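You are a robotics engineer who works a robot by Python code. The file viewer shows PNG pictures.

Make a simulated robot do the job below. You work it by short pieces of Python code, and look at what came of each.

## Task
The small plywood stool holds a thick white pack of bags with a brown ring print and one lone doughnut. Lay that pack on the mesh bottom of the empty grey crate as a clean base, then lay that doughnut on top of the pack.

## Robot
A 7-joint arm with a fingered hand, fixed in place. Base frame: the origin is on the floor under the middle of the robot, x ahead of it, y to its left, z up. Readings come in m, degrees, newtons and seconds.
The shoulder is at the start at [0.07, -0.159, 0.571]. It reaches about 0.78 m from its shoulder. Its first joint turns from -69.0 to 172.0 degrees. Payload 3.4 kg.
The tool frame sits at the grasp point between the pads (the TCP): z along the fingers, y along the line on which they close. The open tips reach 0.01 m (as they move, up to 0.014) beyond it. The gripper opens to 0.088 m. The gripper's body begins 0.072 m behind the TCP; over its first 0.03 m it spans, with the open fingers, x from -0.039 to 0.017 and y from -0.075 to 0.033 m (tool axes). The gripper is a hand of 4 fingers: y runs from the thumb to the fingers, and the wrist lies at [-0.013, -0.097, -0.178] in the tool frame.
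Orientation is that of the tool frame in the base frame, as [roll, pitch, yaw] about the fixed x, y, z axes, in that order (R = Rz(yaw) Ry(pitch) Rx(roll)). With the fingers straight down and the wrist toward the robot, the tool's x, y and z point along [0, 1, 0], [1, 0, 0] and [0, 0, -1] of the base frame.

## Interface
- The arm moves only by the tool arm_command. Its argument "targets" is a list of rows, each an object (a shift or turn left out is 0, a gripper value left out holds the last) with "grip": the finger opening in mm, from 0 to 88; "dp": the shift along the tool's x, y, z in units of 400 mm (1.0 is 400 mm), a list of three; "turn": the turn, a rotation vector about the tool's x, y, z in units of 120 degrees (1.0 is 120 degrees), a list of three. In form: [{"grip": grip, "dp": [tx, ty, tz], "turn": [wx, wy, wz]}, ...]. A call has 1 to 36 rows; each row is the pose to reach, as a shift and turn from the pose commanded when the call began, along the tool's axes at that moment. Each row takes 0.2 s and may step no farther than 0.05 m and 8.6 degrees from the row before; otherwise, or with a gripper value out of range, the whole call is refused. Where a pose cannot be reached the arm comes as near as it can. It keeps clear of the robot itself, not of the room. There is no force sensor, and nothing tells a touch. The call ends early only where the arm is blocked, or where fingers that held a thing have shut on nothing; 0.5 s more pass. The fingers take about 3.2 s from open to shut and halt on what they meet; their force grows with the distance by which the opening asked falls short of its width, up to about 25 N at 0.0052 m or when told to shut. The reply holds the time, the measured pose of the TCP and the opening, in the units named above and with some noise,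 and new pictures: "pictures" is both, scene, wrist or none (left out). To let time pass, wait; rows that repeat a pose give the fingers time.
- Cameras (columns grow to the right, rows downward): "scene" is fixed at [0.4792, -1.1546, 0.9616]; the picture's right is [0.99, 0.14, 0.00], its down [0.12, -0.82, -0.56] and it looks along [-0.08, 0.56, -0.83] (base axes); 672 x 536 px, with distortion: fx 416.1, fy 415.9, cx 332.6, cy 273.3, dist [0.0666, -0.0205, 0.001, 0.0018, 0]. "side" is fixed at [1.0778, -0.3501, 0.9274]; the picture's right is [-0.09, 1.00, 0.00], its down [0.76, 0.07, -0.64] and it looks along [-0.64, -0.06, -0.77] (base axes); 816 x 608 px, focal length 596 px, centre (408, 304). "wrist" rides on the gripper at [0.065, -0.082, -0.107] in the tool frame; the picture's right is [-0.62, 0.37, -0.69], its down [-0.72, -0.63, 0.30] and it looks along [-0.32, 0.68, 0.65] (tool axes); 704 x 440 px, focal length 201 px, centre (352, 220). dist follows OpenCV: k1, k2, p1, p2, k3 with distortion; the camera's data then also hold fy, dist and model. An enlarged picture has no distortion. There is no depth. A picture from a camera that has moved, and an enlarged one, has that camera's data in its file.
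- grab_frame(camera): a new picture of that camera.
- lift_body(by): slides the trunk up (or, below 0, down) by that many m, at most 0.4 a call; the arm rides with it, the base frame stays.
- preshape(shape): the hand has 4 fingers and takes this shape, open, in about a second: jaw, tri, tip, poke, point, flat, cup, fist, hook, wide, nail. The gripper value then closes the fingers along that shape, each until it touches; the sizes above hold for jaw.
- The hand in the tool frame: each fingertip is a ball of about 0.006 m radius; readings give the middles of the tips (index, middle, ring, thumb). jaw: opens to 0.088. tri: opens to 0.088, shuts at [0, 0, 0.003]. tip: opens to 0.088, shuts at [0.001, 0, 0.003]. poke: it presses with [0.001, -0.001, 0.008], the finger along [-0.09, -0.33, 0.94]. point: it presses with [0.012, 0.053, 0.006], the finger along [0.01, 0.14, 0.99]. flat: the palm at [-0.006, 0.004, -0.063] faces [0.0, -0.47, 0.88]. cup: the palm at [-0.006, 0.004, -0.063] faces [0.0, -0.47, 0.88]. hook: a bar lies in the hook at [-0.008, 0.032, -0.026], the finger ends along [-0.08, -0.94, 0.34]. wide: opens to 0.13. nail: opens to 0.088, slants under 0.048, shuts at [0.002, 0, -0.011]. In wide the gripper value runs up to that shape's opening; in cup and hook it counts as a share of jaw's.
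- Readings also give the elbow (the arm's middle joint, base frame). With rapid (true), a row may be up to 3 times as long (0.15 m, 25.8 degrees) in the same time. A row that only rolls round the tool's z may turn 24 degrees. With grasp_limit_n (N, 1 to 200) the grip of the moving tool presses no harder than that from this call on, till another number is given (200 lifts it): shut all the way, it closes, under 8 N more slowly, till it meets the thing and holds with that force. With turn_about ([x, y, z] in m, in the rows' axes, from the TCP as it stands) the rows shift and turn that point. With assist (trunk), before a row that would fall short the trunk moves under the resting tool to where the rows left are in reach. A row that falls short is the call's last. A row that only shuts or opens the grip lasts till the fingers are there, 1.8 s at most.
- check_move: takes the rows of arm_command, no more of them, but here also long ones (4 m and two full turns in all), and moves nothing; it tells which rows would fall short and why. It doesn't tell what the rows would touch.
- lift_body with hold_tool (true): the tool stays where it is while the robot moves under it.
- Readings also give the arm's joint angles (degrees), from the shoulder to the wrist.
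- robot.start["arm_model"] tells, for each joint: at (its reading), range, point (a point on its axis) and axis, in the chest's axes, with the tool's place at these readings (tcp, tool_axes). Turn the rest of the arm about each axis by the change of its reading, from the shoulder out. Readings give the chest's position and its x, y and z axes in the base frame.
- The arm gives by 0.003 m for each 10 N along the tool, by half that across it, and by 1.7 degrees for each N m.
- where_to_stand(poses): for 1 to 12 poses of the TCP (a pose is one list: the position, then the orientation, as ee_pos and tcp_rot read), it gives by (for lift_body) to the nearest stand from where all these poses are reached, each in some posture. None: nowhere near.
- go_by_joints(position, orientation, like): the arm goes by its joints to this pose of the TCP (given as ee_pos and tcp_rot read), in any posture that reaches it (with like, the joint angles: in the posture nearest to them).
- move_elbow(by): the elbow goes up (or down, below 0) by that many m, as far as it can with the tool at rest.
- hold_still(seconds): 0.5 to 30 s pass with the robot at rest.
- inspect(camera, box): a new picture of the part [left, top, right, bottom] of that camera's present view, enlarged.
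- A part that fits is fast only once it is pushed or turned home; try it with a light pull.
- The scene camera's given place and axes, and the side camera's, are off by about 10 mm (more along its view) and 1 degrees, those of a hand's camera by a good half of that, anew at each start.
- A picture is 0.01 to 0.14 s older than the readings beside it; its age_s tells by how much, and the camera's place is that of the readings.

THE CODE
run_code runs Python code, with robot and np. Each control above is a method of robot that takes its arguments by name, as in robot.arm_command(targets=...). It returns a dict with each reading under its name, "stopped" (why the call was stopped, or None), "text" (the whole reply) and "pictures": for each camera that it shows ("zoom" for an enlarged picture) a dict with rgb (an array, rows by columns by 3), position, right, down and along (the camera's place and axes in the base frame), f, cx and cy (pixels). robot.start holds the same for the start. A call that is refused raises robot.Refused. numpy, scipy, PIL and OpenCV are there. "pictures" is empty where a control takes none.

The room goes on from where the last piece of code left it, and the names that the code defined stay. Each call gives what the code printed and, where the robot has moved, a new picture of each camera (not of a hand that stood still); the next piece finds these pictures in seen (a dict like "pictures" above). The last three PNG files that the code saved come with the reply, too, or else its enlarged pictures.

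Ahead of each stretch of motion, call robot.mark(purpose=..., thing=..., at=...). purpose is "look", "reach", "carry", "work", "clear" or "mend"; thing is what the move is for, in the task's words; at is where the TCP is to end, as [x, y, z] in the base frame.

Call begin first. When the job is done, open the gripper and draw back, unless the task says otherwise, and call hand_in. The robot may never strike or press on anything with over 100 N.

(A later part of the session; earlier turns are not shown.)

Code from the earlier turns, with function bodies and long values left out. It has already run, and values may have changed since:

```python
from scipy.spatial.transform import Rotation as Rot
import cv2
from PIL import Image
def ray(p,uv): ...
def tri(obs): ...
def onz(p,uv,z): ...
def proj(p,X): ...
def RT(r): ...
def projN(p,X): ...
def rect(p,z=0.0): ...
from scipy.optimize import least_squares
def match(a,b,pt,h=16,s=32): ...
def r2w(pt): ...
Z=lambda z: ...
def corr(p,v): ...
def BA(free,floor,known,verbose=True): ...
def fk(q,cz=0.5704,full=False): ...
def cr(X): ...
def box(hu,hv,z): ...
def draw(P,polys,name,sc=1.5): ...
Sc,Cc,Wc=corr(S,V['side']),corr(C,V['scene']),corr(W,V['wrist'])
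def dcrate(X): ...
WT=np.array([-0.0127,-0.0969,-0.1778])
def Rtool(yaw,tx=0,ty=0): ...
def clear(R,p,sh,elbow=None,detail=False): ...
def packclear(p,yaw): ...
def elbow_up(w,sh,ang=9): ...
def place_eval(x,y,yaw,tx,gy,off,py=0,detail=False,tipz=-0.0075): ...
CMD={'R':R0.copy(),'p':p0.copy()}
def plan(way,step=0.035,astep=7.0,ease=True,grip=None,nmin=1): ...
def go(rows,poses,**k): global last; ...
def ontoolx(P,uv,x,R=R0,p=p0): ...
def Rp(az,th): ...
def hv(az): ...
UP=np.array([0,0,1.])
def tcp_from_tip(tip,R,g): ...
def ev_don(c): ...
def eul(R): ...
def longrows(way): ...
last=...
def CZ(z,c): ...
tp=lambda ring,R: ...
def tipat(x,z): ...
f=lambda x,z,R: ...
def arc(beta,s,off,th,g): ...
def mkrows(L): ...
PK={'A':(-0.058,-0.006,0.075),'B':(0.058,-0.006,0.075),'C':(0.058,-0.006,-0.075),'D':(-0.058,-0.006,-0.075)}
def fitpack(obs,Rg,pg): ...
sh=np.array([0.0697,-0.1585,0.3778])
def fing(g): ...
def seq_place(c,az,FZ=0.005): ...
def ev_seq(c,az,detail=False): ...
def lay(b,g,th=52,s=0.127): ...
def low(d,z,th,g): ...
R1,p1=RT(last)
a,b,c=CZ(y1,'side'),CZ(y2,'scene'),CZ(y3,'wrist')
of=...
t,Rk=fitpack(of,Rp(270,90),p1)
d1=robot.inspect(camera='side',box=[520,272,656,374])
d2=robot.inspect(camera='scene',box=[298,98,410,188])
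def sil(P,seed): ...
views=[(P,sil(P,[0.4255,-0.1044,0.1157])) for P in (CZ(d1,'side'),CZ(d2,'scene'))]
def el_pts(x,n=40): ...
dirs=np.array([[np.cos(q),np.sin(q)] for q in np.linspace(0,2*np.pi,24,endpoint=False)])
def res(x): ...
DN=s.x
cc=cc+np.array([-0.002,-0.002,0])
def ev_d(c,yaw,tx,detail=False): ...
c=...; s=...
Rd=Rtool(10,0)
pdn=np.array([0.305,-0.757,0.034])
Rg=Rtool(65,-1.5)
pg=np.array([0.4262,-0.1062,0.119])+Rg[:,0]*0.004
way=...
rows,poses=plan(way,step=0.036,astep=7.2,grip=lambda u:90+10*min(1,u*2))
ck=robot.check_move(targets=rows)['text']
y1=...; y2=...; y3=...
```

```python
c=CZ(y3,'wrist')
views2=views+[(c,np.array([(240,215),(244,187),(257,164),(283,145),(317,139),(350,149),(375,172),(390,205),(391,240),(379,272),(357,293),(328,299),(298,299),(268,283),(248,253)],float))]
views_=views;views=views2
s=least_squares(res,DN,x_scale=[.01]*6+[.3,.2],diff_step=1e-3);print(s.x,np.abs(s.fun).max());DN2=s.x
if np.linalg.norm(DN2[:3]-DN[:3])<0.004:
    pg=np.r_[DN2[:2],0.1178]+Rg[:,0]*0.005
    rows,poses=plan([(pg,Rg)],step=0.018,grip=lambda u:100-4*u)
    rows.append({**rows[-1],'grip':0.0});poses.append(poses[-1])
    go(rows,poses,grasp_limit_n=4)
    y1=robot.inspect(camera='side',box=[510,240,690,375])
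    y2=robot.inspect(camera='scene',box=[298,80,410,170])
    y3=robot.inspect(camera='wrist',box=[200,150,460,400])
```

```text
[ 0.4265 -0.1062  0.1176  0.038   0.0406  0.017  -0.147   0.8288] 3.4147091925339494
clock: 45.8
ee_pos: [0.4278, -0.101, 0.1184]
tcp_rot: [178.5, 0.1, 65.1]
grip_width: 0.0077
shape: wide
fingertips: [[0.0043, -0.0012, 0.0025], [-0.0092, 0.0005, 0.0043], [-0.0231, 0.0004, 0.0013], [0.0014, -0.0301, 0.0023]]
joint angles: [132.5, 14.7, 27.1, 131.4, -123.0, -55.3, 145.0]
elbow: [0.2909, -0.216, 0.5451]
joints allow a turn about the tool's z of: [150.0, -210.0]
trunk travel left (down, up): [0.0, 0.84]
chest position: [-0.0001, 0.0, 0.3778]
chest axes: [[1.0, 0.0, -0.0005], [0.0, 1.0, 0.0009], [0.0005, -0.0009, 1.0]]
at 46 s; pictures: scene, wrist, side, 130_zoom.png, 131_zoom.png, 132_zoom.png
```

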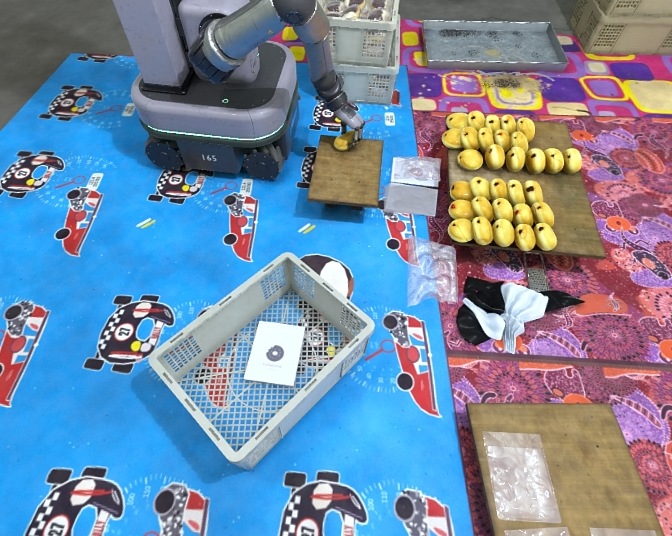

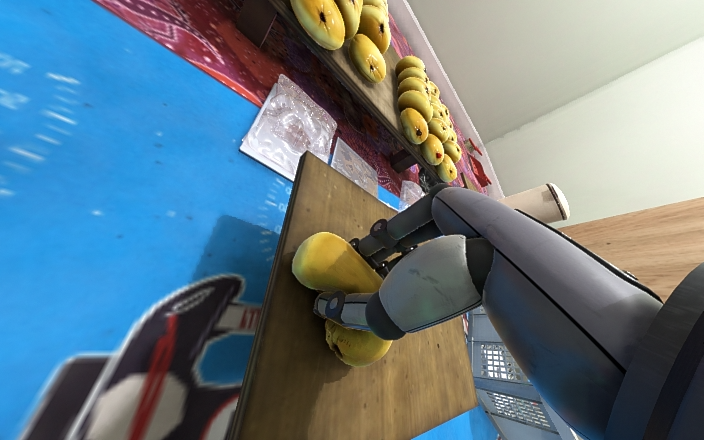

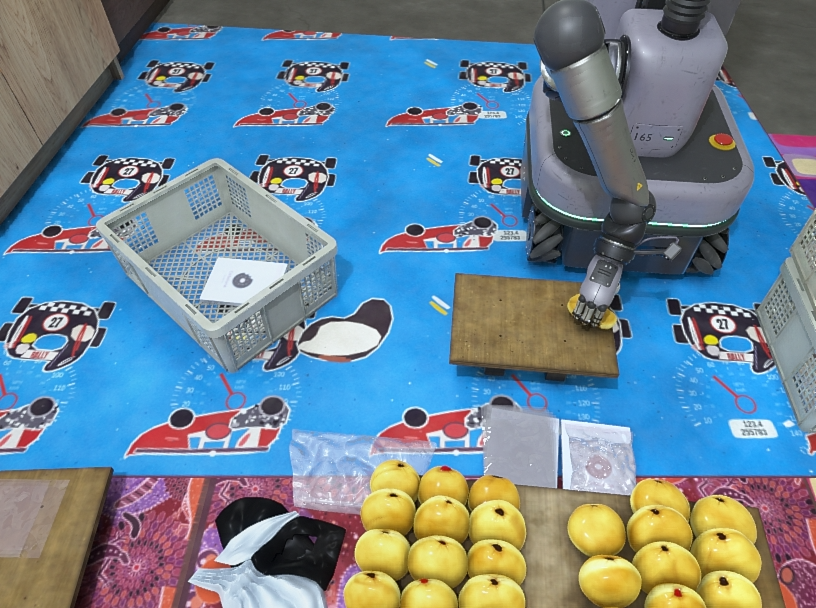

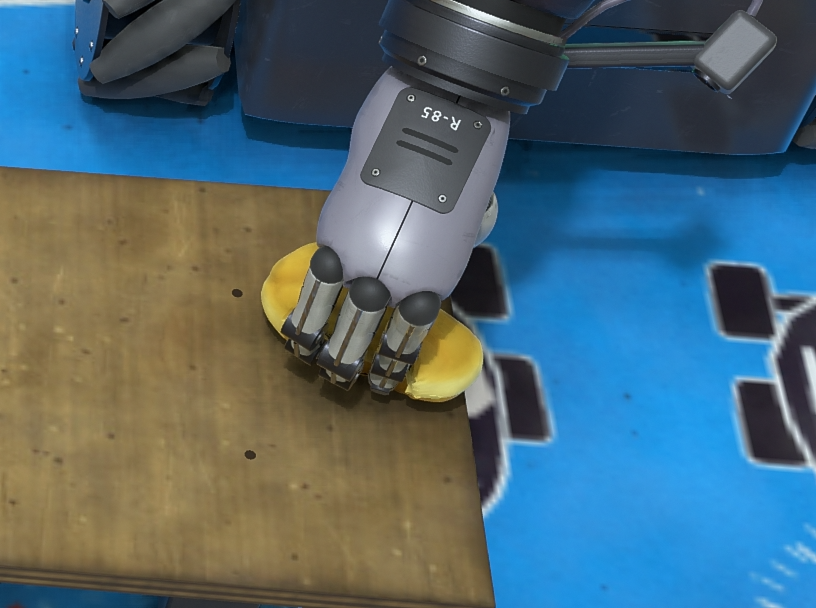

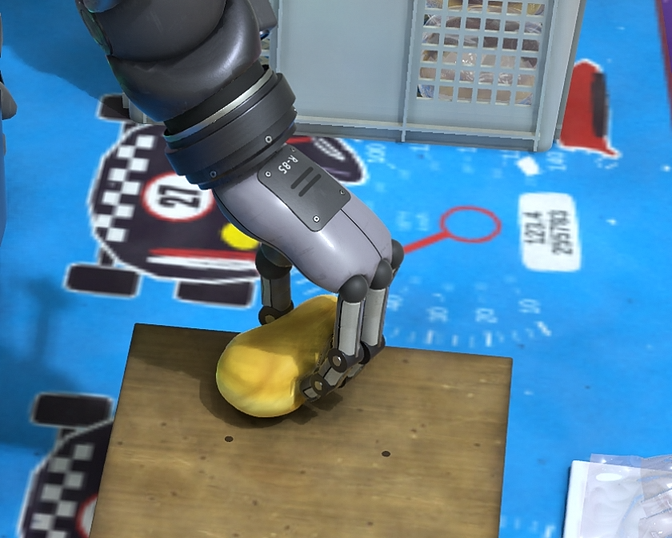

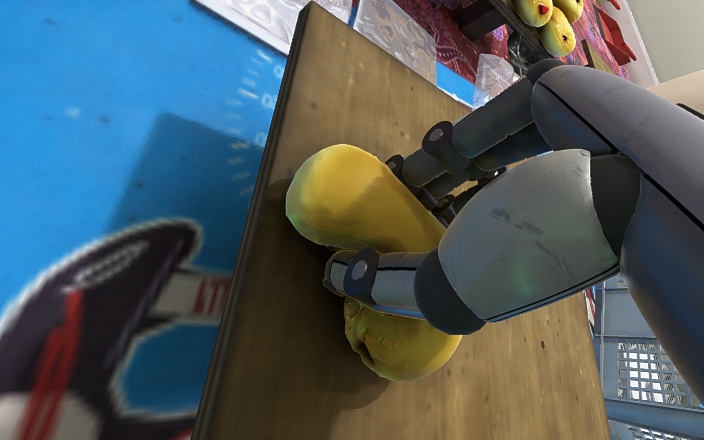

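```python
robot.mark(purpose='mend',thing='lone doughnut',at=[float(x) for x in pg])
last=robot.arm_command(targets=[{'grip':60.0}]);print(last['text'])
y1=robot.inspect(camera='side',box=[510,240,690,375])
y2=robot.inspect(camera='scene',box=[298,80,410,170])
y3=robot.inspect(camera='wrist',box=[200,150,460,400])
```

```text
clock: 46.9
ee_pos: [0.4279, -0.101, 0.1185]
tcp_rot: [178.5, 0.1, 65.1]
grip_width: 0.0606
shape: wide
fingertips: [[0.0044, 0.0362, 0.0031], [-0.0088, 0.0358, 0.0027], [-0.0233, 0.0354, -0.0003], [0.0003, -0.0373, 0.0027]]
joint angles: [132.5, 14.7, 27.1, 131.4, -123.0, -55.2, 144.9]
elbow: [0.2909, -0.216, 0.5451]
joints allow a turn about the tool's z of: [150.0, -210.0]
trunk travel left (down, up): [0.0, 0.84]
chest position: [-0.0001, 0.0, 0.3778]
chest axes: [[1.0, 0.0, -0.0005], [0.0, 1.0, 0.0009], [0.0005, -0.0009, 1.0]]
at 47 s; pictures: scene, wrist, side, 135_zoom.png, 136_zoom.png, 137_zoom.png
```

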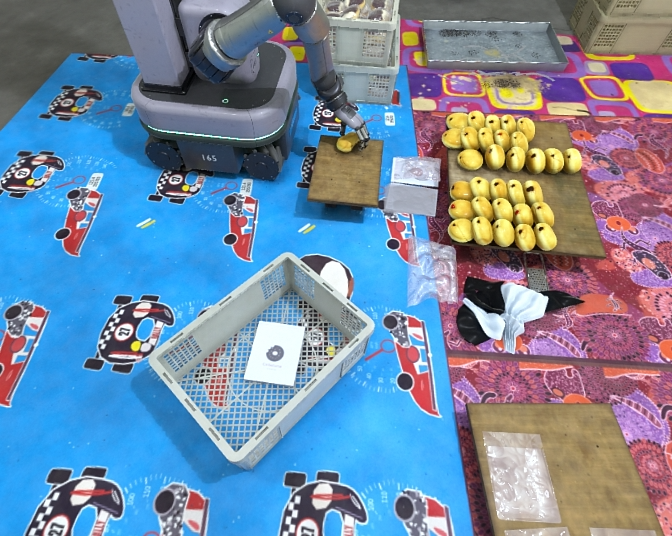

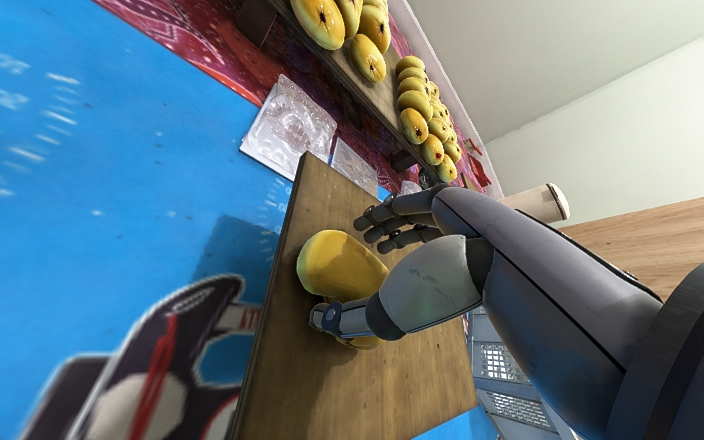

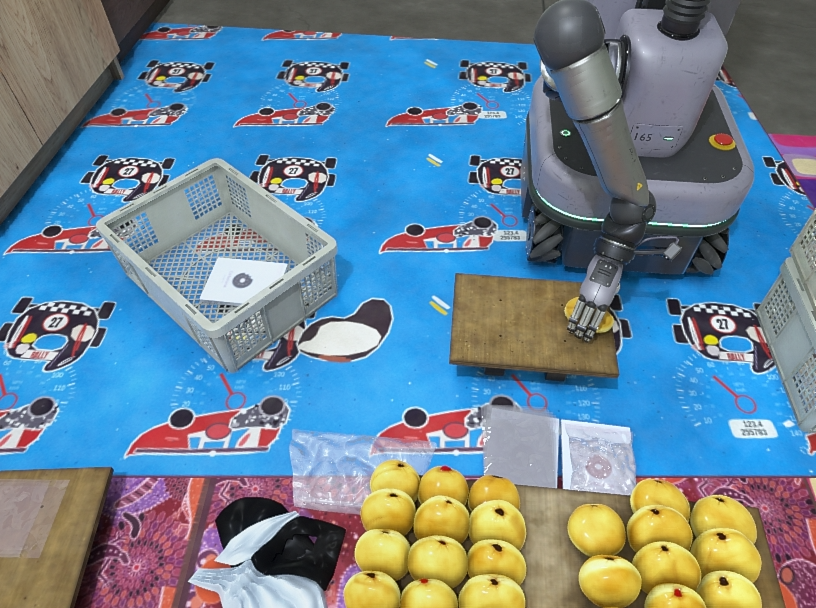

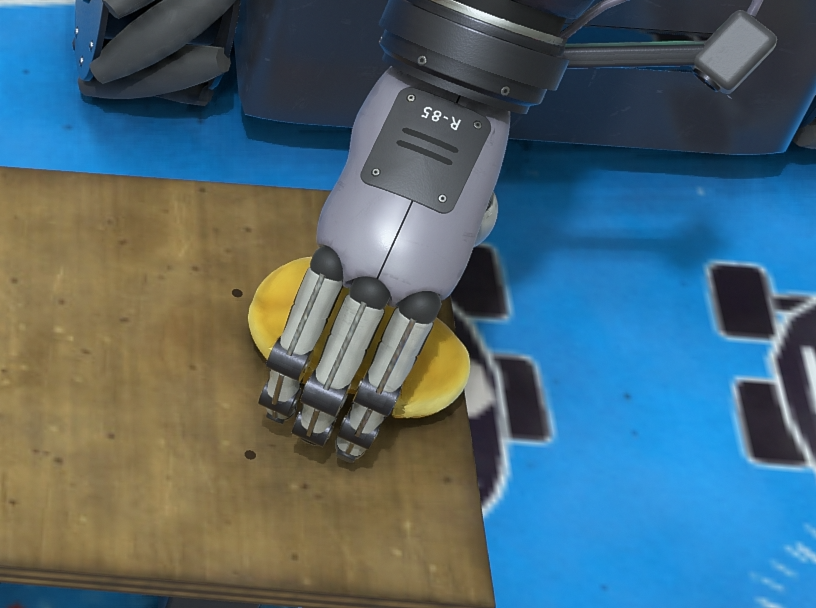

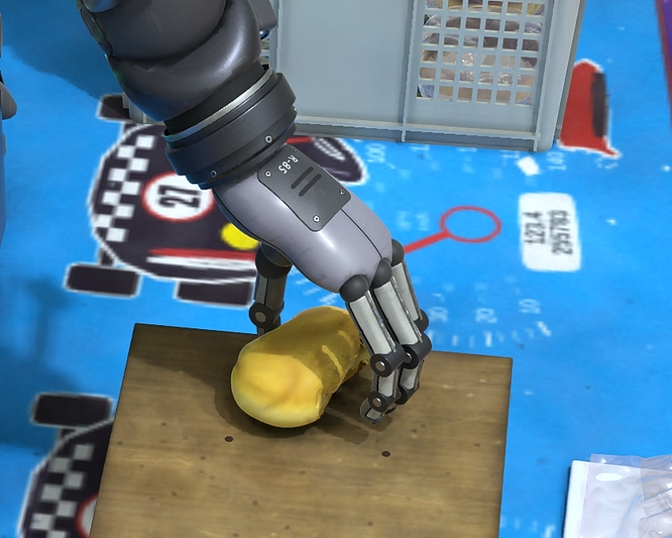

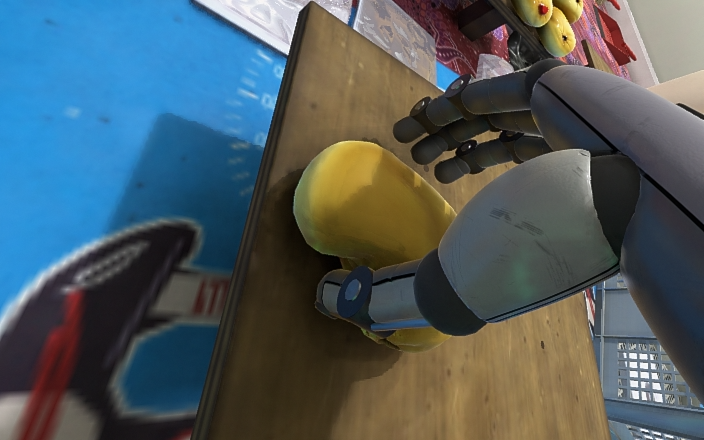

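```python
last=robot.hold_still(seconds=3);print(last['text'])
y1=robot.inspect(camera='side',box=[510,240,690,375])
y2=robot.inspect(camera='scene',box=[298,80,410,170])
y3=robot.inspect(camera='wrist',box=[200,150,460,400])
```

```text
clock: 49.9
ee_pos: [0.4278, -0.101, 0.1185]
tcp_rot: [178.5, 0.1, 65.1]
grip_width: 0.0618
shape: wide
fingertips: [[0.0047, 0.0364, 0.0043], [-0.0088, 0.0358, 0.0027], [-0.0233, 0.0354, -0.0003], [0.0003, -0.0373, 0.0027]]
joint angles: [132.5, 14.7, 27.1, 131.4, -123.0, -55.2, 144.9]
elbow: [0.2909, -0.216, 0.5451]
trunk travel left (down, up): [0.0, 0.84]
chest position: [-0.0001, 0.0, 0.3778]
chest axes: [[1.0, 0.0, -0.0005], [0.0, 1.0, 0.0009], [0.0005, -0.0009, 1.0]]
at 50 s; pictures: scene, wrist, side, 140_zoom.png, 141_zoom.png, 142_zoom.png
```

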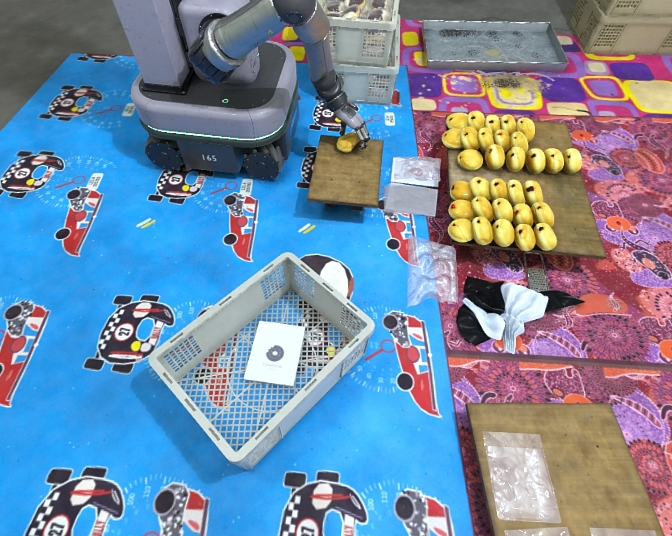

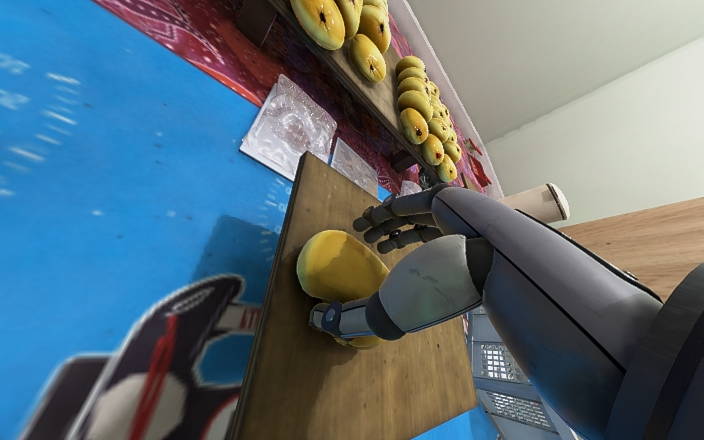

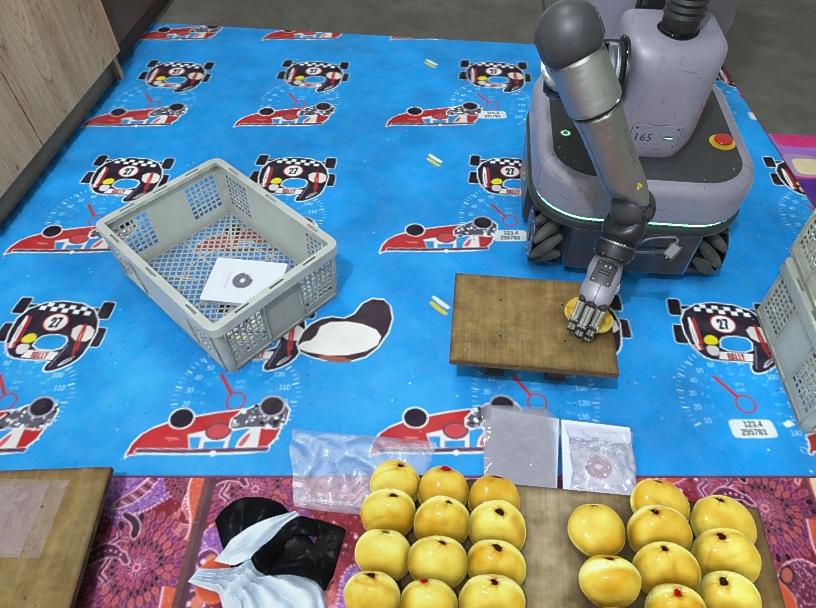

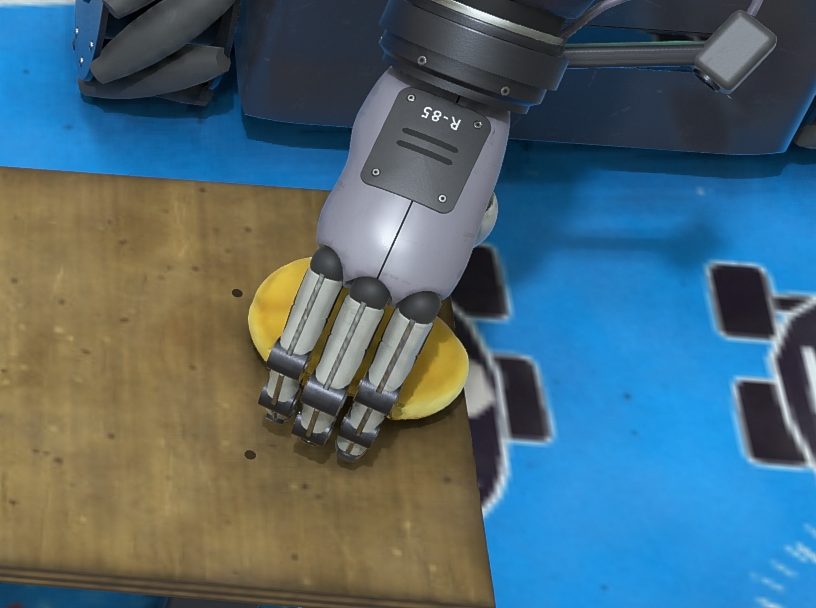

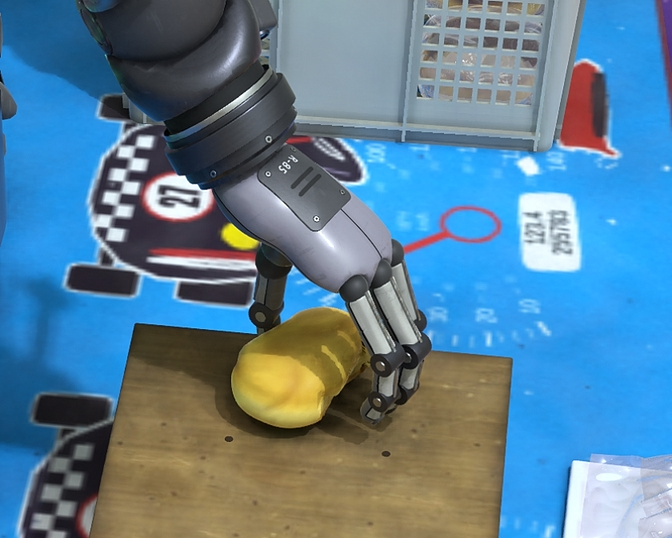

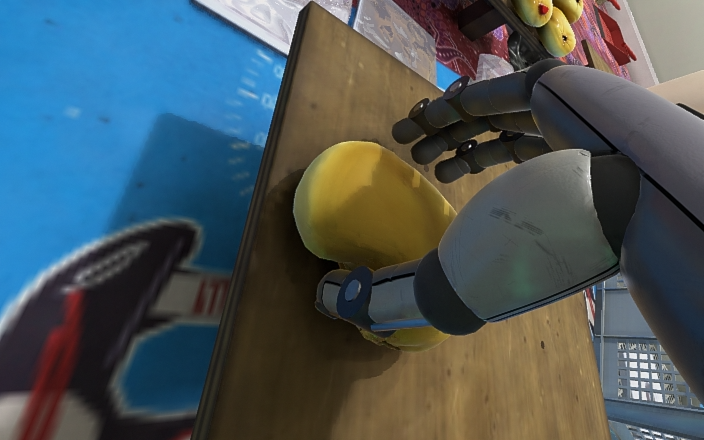

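```python
prev=[Z(y)['rgb'] for y in (y2,y3)]
last=robot.hold_still(seconds=12);print(last['text'])
y1=robot.inspect(camera='side',box=[510,240,690,375])
y2=robot.inspect(camera='scene',box=[298,80,410,170])
y3=robot.inspect(camera='wrist',box=[200,150,460,400])
Image.fromarray(cv2.resize(np.hstack([prev[0][270:450,200:450],Z(y2)['rgb'][270:450,200:450]]),None,fx=2.5,fy=2.5,interpolation=cv2.INTER_CUBIC)).save('c1.png')
Image.fromarray(cv2.resize(cv2.convertScaleAbs(np.hstack([prev[1][100:380,260:510],Z(y3)['rgb'][100:380,260:510]]),alpha=1.6),None,fx=2.5,fy=2.5,interpolation=cv2.INTER_CUBIC)).save('c2.png')
```

```text
clock: 61.9
ee_pos: [0.4278, -0.101, 0.1185]
tcp_rot: [178.5, 0.1, 65.1]
grip_width: 0.0618
shape: wide
fingertips: [[0.0047, 0.0364, 0.0043], [-0.0088, 0.0358, 0.0027], [-0.0233, 0.0354, -0.0003], [0.0003, -0.0373, 0.0027]]
joint angles: [132.5, 14.7, 27.1, 131.4, -123.0, -55.2, 144.9]
elbow: [0.2909, -0.216, 0.5451]
trunk travel left (down, up): [0.0, 0.84]
chest position: [-0.0001, 0.0, 0.3778]
chest axes: [[1.0, 0.0, -0.0005], [0.0, 1.0, 0.0009], [0.0005, -0.0009, 1.0]]
at 62 s; pictures: scene, wrist, side, c1.png, c2.png
```

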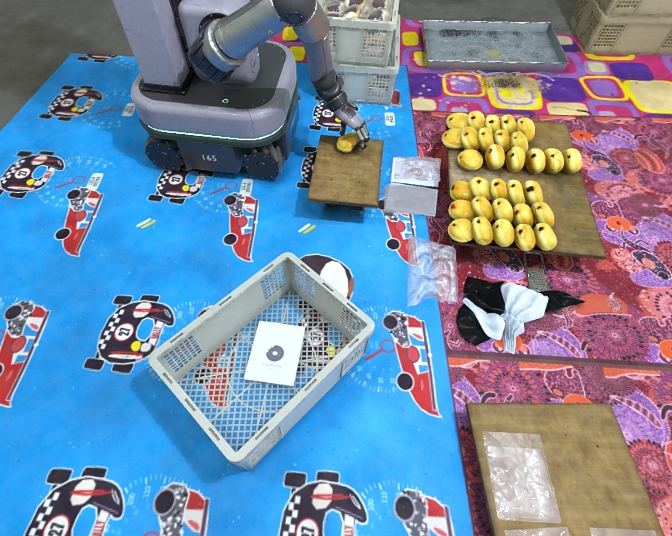

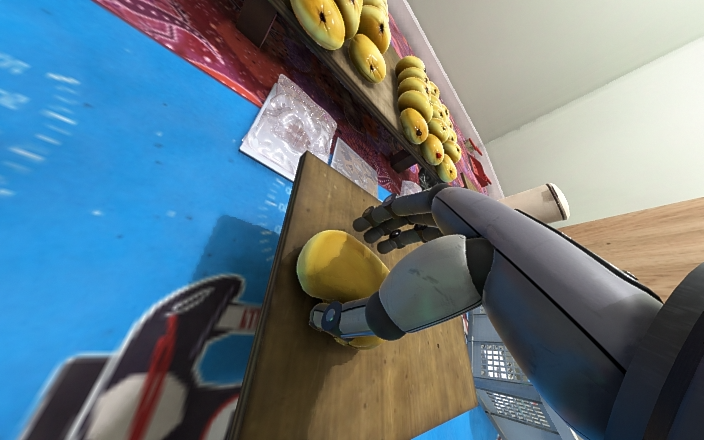

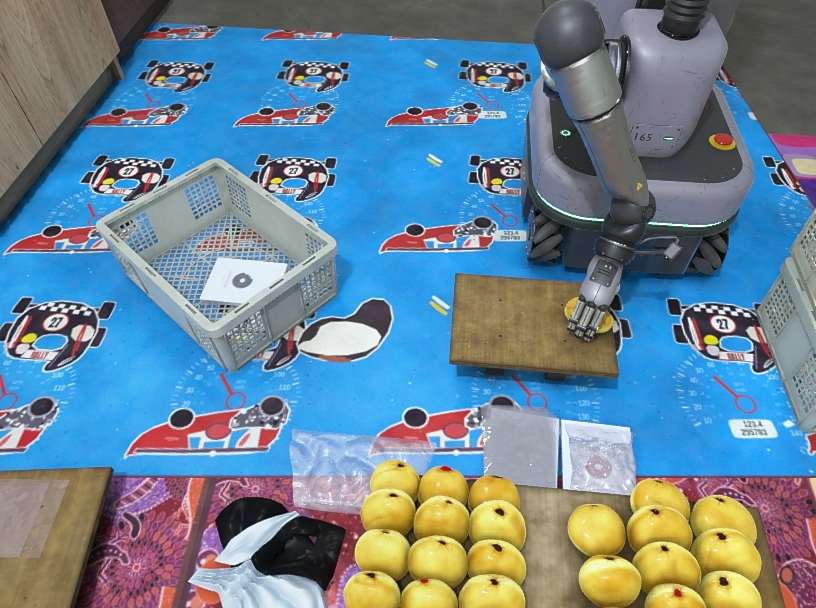

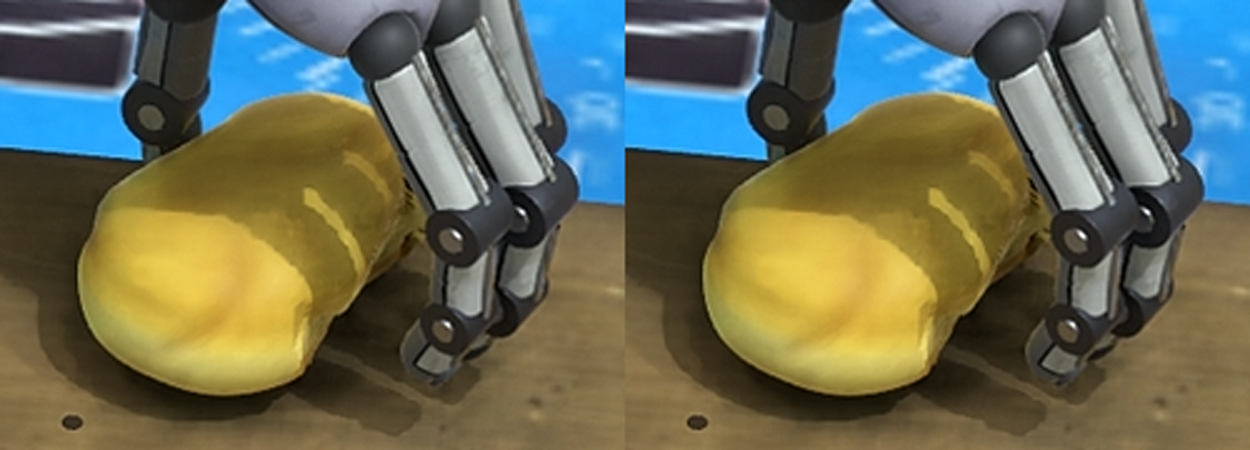

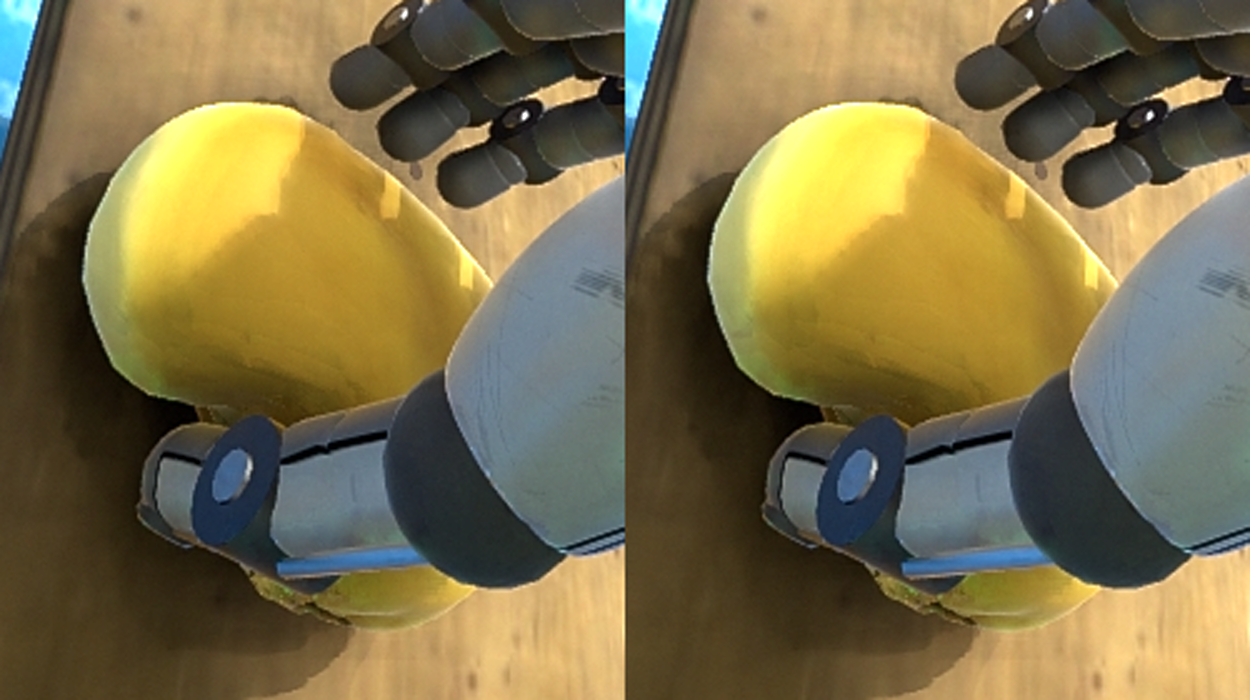

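```python
R1,p1=RT(last);a,b,c=CZ(y1,'side'),CZ(y2,'scene'),CZ(y3,'wrist')
T=lambda X:R1.T@(X-p1)
for n,P,uv,z in (('lip',b,(339,395),0.128),('lip2',b,(362,352),0.128),('corner',b,(321,420),0.112),('low',b,(360,370),0.108),('thumb side top',b,(275,326),0.132),('end-',b,(270,426),0.113),('left',b,(232,385),0.119),
                 ('w end+',c,(294,205),0.118),('w top',c,(365,141),0.125),('w lip',c,(430,185),0.132),('w lobe',c,(318,256),0.117),('w dent',c,(340,264),0.116),('w lobe2',c,(400,350),0.117),('s end-',a,(249,315),0.118),('s end+',a,(468,368),0.118)):
    print(n,T(onz(P,uv,z)))
y4=robot.inspect(camera='wrist',box=[290,260,400,360])
Image.fromarray(cv2.convertScaleAbs(Z(y4)['rgb'],alpha=2)).save('c2.png')
```

```text
lip [-0.0301  0.0171 -0.009 ]
lip2 [ 0.0048  0.0101 -0.0092]
corner [-0.034   0.0096  0.0068]
low [0.0147 0.0043 0.0106]
thumb side top [-0.0065 -0.0346 -0.0144]
end- [-0.0531 -0.0089  0.0054]
left [-0.0434 -0.0374 -0.0014]
w end+ [ 0.0335 -0.0323 -0.0004]
w top [ 0.0274  0.0011 -0.0065]
w lip [-0.0027  0.0043 -0.0134]
w lobe [ 0.0171 -0.039   0.0005]
w dent [ 0.0081 -0.0358  0.0015]
w lobe2 [-0.0279 -0.045   0.0004]
s end- [-0.0494 -0.0059  0.0004]
s end+ [ 0.032  -0.0244 -0.0002]
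at 62 s; pictures: c2.png
```

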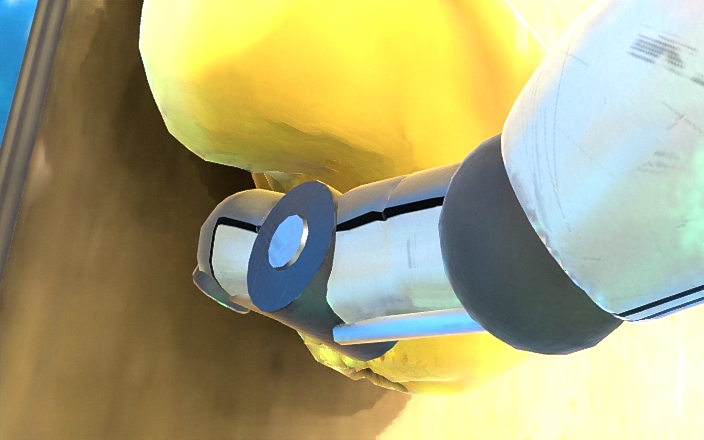

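```python
pg2=CMD['p']+Rg@np.array([-0.001,-0.012,0])
n=6
L=[(CMD['p']+(pg2-CMD['p'])*(i+1)/n,Rg,60-32*(i+1)/n) for i in range(n)]
rows,poses=mkrows(L)
robot.mark(purpose='mend',thing='lone doughnut',at=[float(x) for x in pg2])
go(rows,poses)
y3=robot.inspect(camera='wrist',box=[200,150,460,400]);Image.fromarray(Z(y3)['rgb']).save('c0.png')
robot.mark(purpose='carry',thing='lone doughnut',at=[0.306,-0.76,0.034])
rows,poses=plan([(CMD['p']+[0,-0.001,0.015],Rg),(CMD['p']+[0,-0.012,0.04],Rtool(63,-1.5))],step=0.014)
go(rows,poses)
y2=robot.inspect(camera='scene',box=[298,80,410,170]);Image.fromarray(Z(y2)['rgb']).save('c1.png')
y3=robot.inspect(camera='wrist',box=[200,150,460,400]);Image.fromarray(Z(y3)['rgb']).save('c2.png')
```

```text
clock: 63.7
ee_pos: [0.4185, -0.0962, 0.117]
tcp_rot: [178.5, 0.1, 65.1]
grip_width: 0.032
shape: wide
fingertips: [[0.0051, 0.02, 0.0033], [-0.0092, 0.0214, 0.0038], [-0.0246, 0.0195, 0.0008], [-0.0005, -0.0255, 0.0029]]
joint angles: [132.2, 14.2, 27.8, 133.0, -123.4, -56.6, 146.8]
elbow: [0.2921, -0.214, 0.5463]
joints allow a turn about the tool's z of: [140.0, -210.0]
trunk travel left (down, up): [0.0, 0.84]
chest position: [-0.0001, 0.0, 0.3778]
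chest axes: [[1.0, 0.0, -0.0005], [0.0, 1.0, 0.0008], [0.0005, -0.0008, 1.0]]
clock: 65.7
ee_pos: [0.4171, -0.1084, 0.1578]
tcp_rot: [178.5, -0.1, 63.1]
grip_width: 0.0234
shape: wide
fingertips: [[0.0048, 0.0164, 0.0047], [-0.0093, 0.0174, 0.0029], [-0.0236, 0.0122, 0.0008], [0.0006, -0.0244, 0.0028]]
joint angles: [141.4, 17.7, 27.8, 135.8, -115.6, -54.8, 140.3]
elbow: [0.2578, -0.2306, 0.5742]
joints allow a turn about the tool's z of: [140.0, -210.0]
trunk travel left (down, up): [0.0, 0.84]
chest position: [-0.0001, 0.0, 0.3778]
chest axes: [[1.0, 0.0, -0.0005], [0.0, 1.0, 0.0009], [0.0005, -0.0009, 1.0]]
at 66 s; pictures: scene, wrist, side, c0.png, c1.png, c2.png
```

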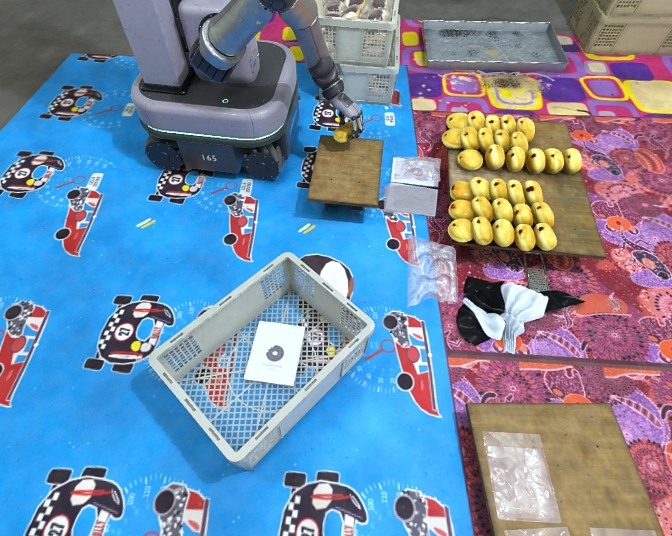

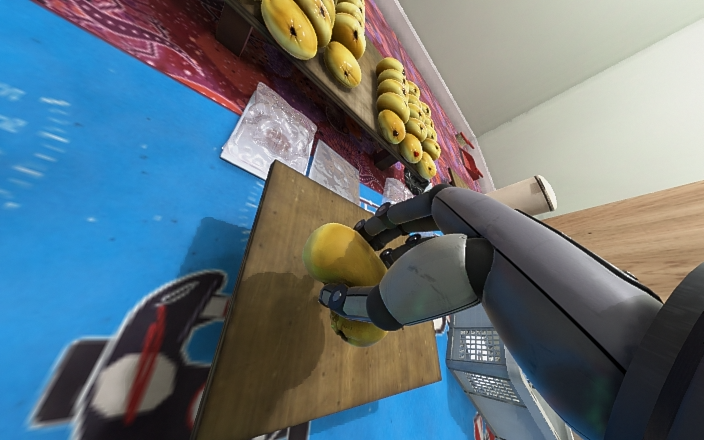

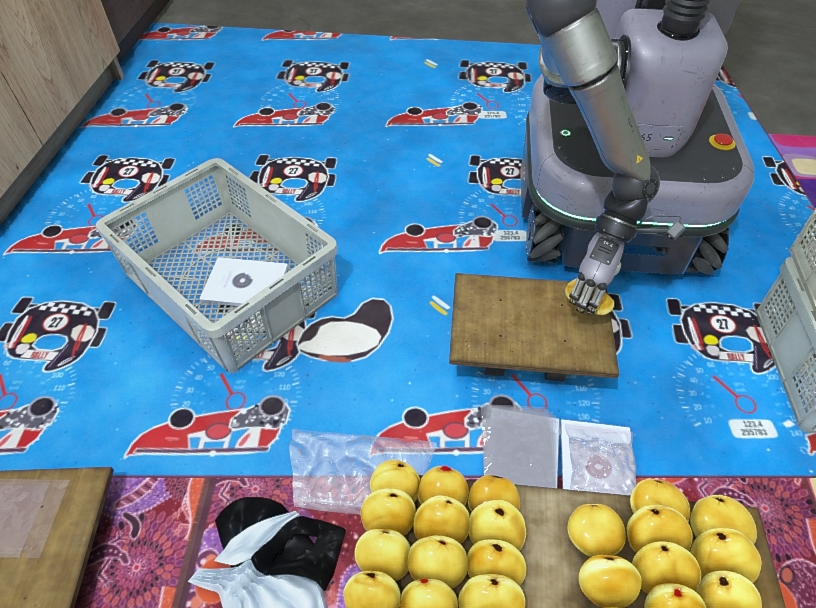

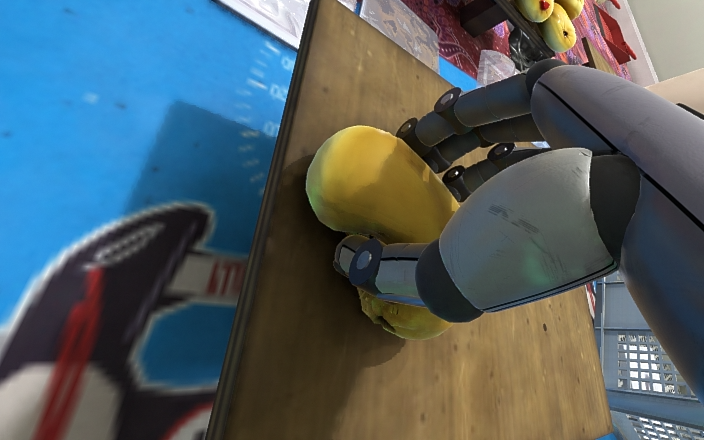

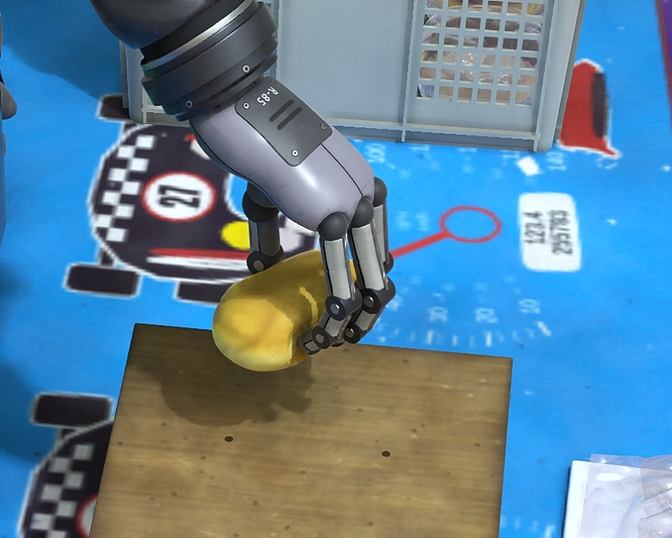

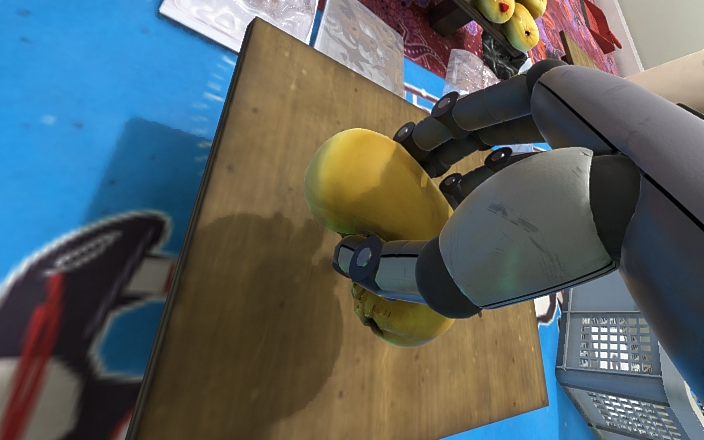

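```python
Rd=Rtool(19.5,-4);pdn=np.array([0.3095,-0.764,0.0335])
print(np.linalg.norm(pdn+Rd@WT-sh),clear(Rd,pdn,sh,elbow_up(pdn+Rd@WT,sh,-5),True))
way=[(np.array([0.41,-0.24,0.195]),Rtool(52,-2)),(np.array([0.365,-0.52,0.215]),Rtool(30,-3)),(pdn+[0.006,0.03,0.14],Rtool(20,-4)),(pdn+[0,-0.002,0.07],Rd),(pdn+[0,-0.001,0.025],Rd)]
rows,poses=plan(way,step=0.032,astep=6)
Gd=np.array([[-0.008+0.045*np.cos(q),-0.007+0.032*np.sin(q),0.02] for q in np.linspace(0,6.28,16)])
ok=True
for p,R in poses:
    w=p+R@WT;d1=dcrate(p+Gd@R.T).min();d2=clear(R,p,sh,elbow_up(w,sh,-5));ok&=(d1>0.02 and d2>0.009)
    print(p,round(d1,3),round(d2,3),round(np.linalg.norm(w-sh),3))
ck=robot.check_move(targets=rows+longrows([(pdn,Rd)]))['text'];print(ck,ok)
if ok and ck.startswith('every'):
    robot.mark(purpose='carry',thing='lone doughnut',at=[float(x) for x in pdn])
    go(rows,poses)
    y1=robot.inspect(camera='side',box=[180,170,380,320])
    y2=robot.inspect(camera='scene',box=[200,240,380,384])
    y3=robot.inspect(camera='wrist',box=[200,110,480,400])
```

```text
0.5690235338208702 {'wrist0': 0.022, 'flange1': 0.015, 'flange2': 0.01, 'flange3': 0.012, 'flange4': 0.017, 'cam8': 0.019, 'cam9': 0.01, 'cable10': 0.014, 'fore': 0.026}
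[ 0.4171 -0.1192  0.161 ] 0.401 0.414 0.266
[ 0.4164 -0.1385  0.1679] 0.382 0.397 0.261
[ 0.415  -0.1676  0.1779] 0.354 0.371 0.255
[ 0.4132 -0.1971  0.1865] 0.326 0.345 0.252
[ 0.411  -0.2272  0.1931] 0.298 0.319 0.252
[ 0.4085 -0.2576  0.1971] 0.269 0.293 0.255
[ 0.4052 -0.2881  0.2006] 0.241 0.266 0.26
[ 0.4012 -0.3185  0.2038] 0.212 0.241 0.267
[ 0.3966 -0.3488  0.2067] 0.184 0.216 0.276
[ 0.3916 -0.3791  0.2092] 0.156 0.191 0.287
[ 0.3861 -0.4094  0.2113] 0.129 0.169 0.299
[ 0.3805 -0.4397  0.213 ] 0.103 0.147 0.314
[ 0.3747 -0.4699  0.2142] 0.079 0.129 0.33
[ 0.3688 -0.5002  0.2149] 0.059 0.113 0.348
[ 0.3629 -0.5305  0.2149] 0.049 0.102 0.367
[ 0.3565 -0.5606  0.2136] 0.046 0.093 0.387
[ 0.3497 -0.5905  0.2109] 0.042 0.089 0.407
[ 0.3426 -0.6203  0.207 ] 0.038 0.086 0.428
[ 0.3354 -0.6498  0.2018] 0.034 0.088 0.45
[ 0.3282 -0.679   0.1951] 0.039 0.088 0.472
[ 0.3213 -0.7076  0.1861] 0.045 0.087 0.495
[ 0.3153 -0.7348  0.173 ] 0.053 0.084 0.518
[ 0.3119 -0.7531  0.1487] 0.061 0.075 0.536
[ 0.3099 -0.7639  0.12  ] 0.066 0.063 0.549
[ 0.3095 -0.766   0.0893] 0.067 0.045 0.556
[ 0.3095 -0.7655  0.0688] 0.067 0.03 0.561
[ 0.3095 -0.765   0.0585] 0.066 0.022 0.563
every row is in reach
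fingertips at the last pose, as now bent (base frame): [[0.32, -0.777, 0.031], [0.307, -0.783, 0.032], [0.291, -0.783, 0.033], [0.303, -0.741, 0.029]] True
clock: 71.8
ee_pos: [0.3076, -0.7639, 0.0577]
tcp_rot: [175.9, 0.3, 19.6]
grip_width: 0.0236
shape: wide
fingertips: [[0.0048, 0.0164, 0.0047], [-0.0088, 0.0175, 0.0043], [-0.0236, 0.0122, 0.0008], [0.0006, -0.023, 0.0035]]
joint angles: [88.0, 56.2, -40.1, 37.4, -109.6, 23.1, 150.0]
elbow: [0.2123, -0.4011, 0.3531]
joints allow a turn about the tool's z of: [10.0, -20.0]
trunk travel left (down, up): [0.0, 0.84]
chest position: [-0.0002, -0.0006, 0.3775]
chest axes: [[1.0, -0.0001, -0.0002], [0.0001, 1.0, 0.0023], [0.0002, -0.0023, 1.0]]
at 72 s; pictures: scene, wrist, side, 158_zoom.png, 159_zoom.png, 160_zoom.png
```

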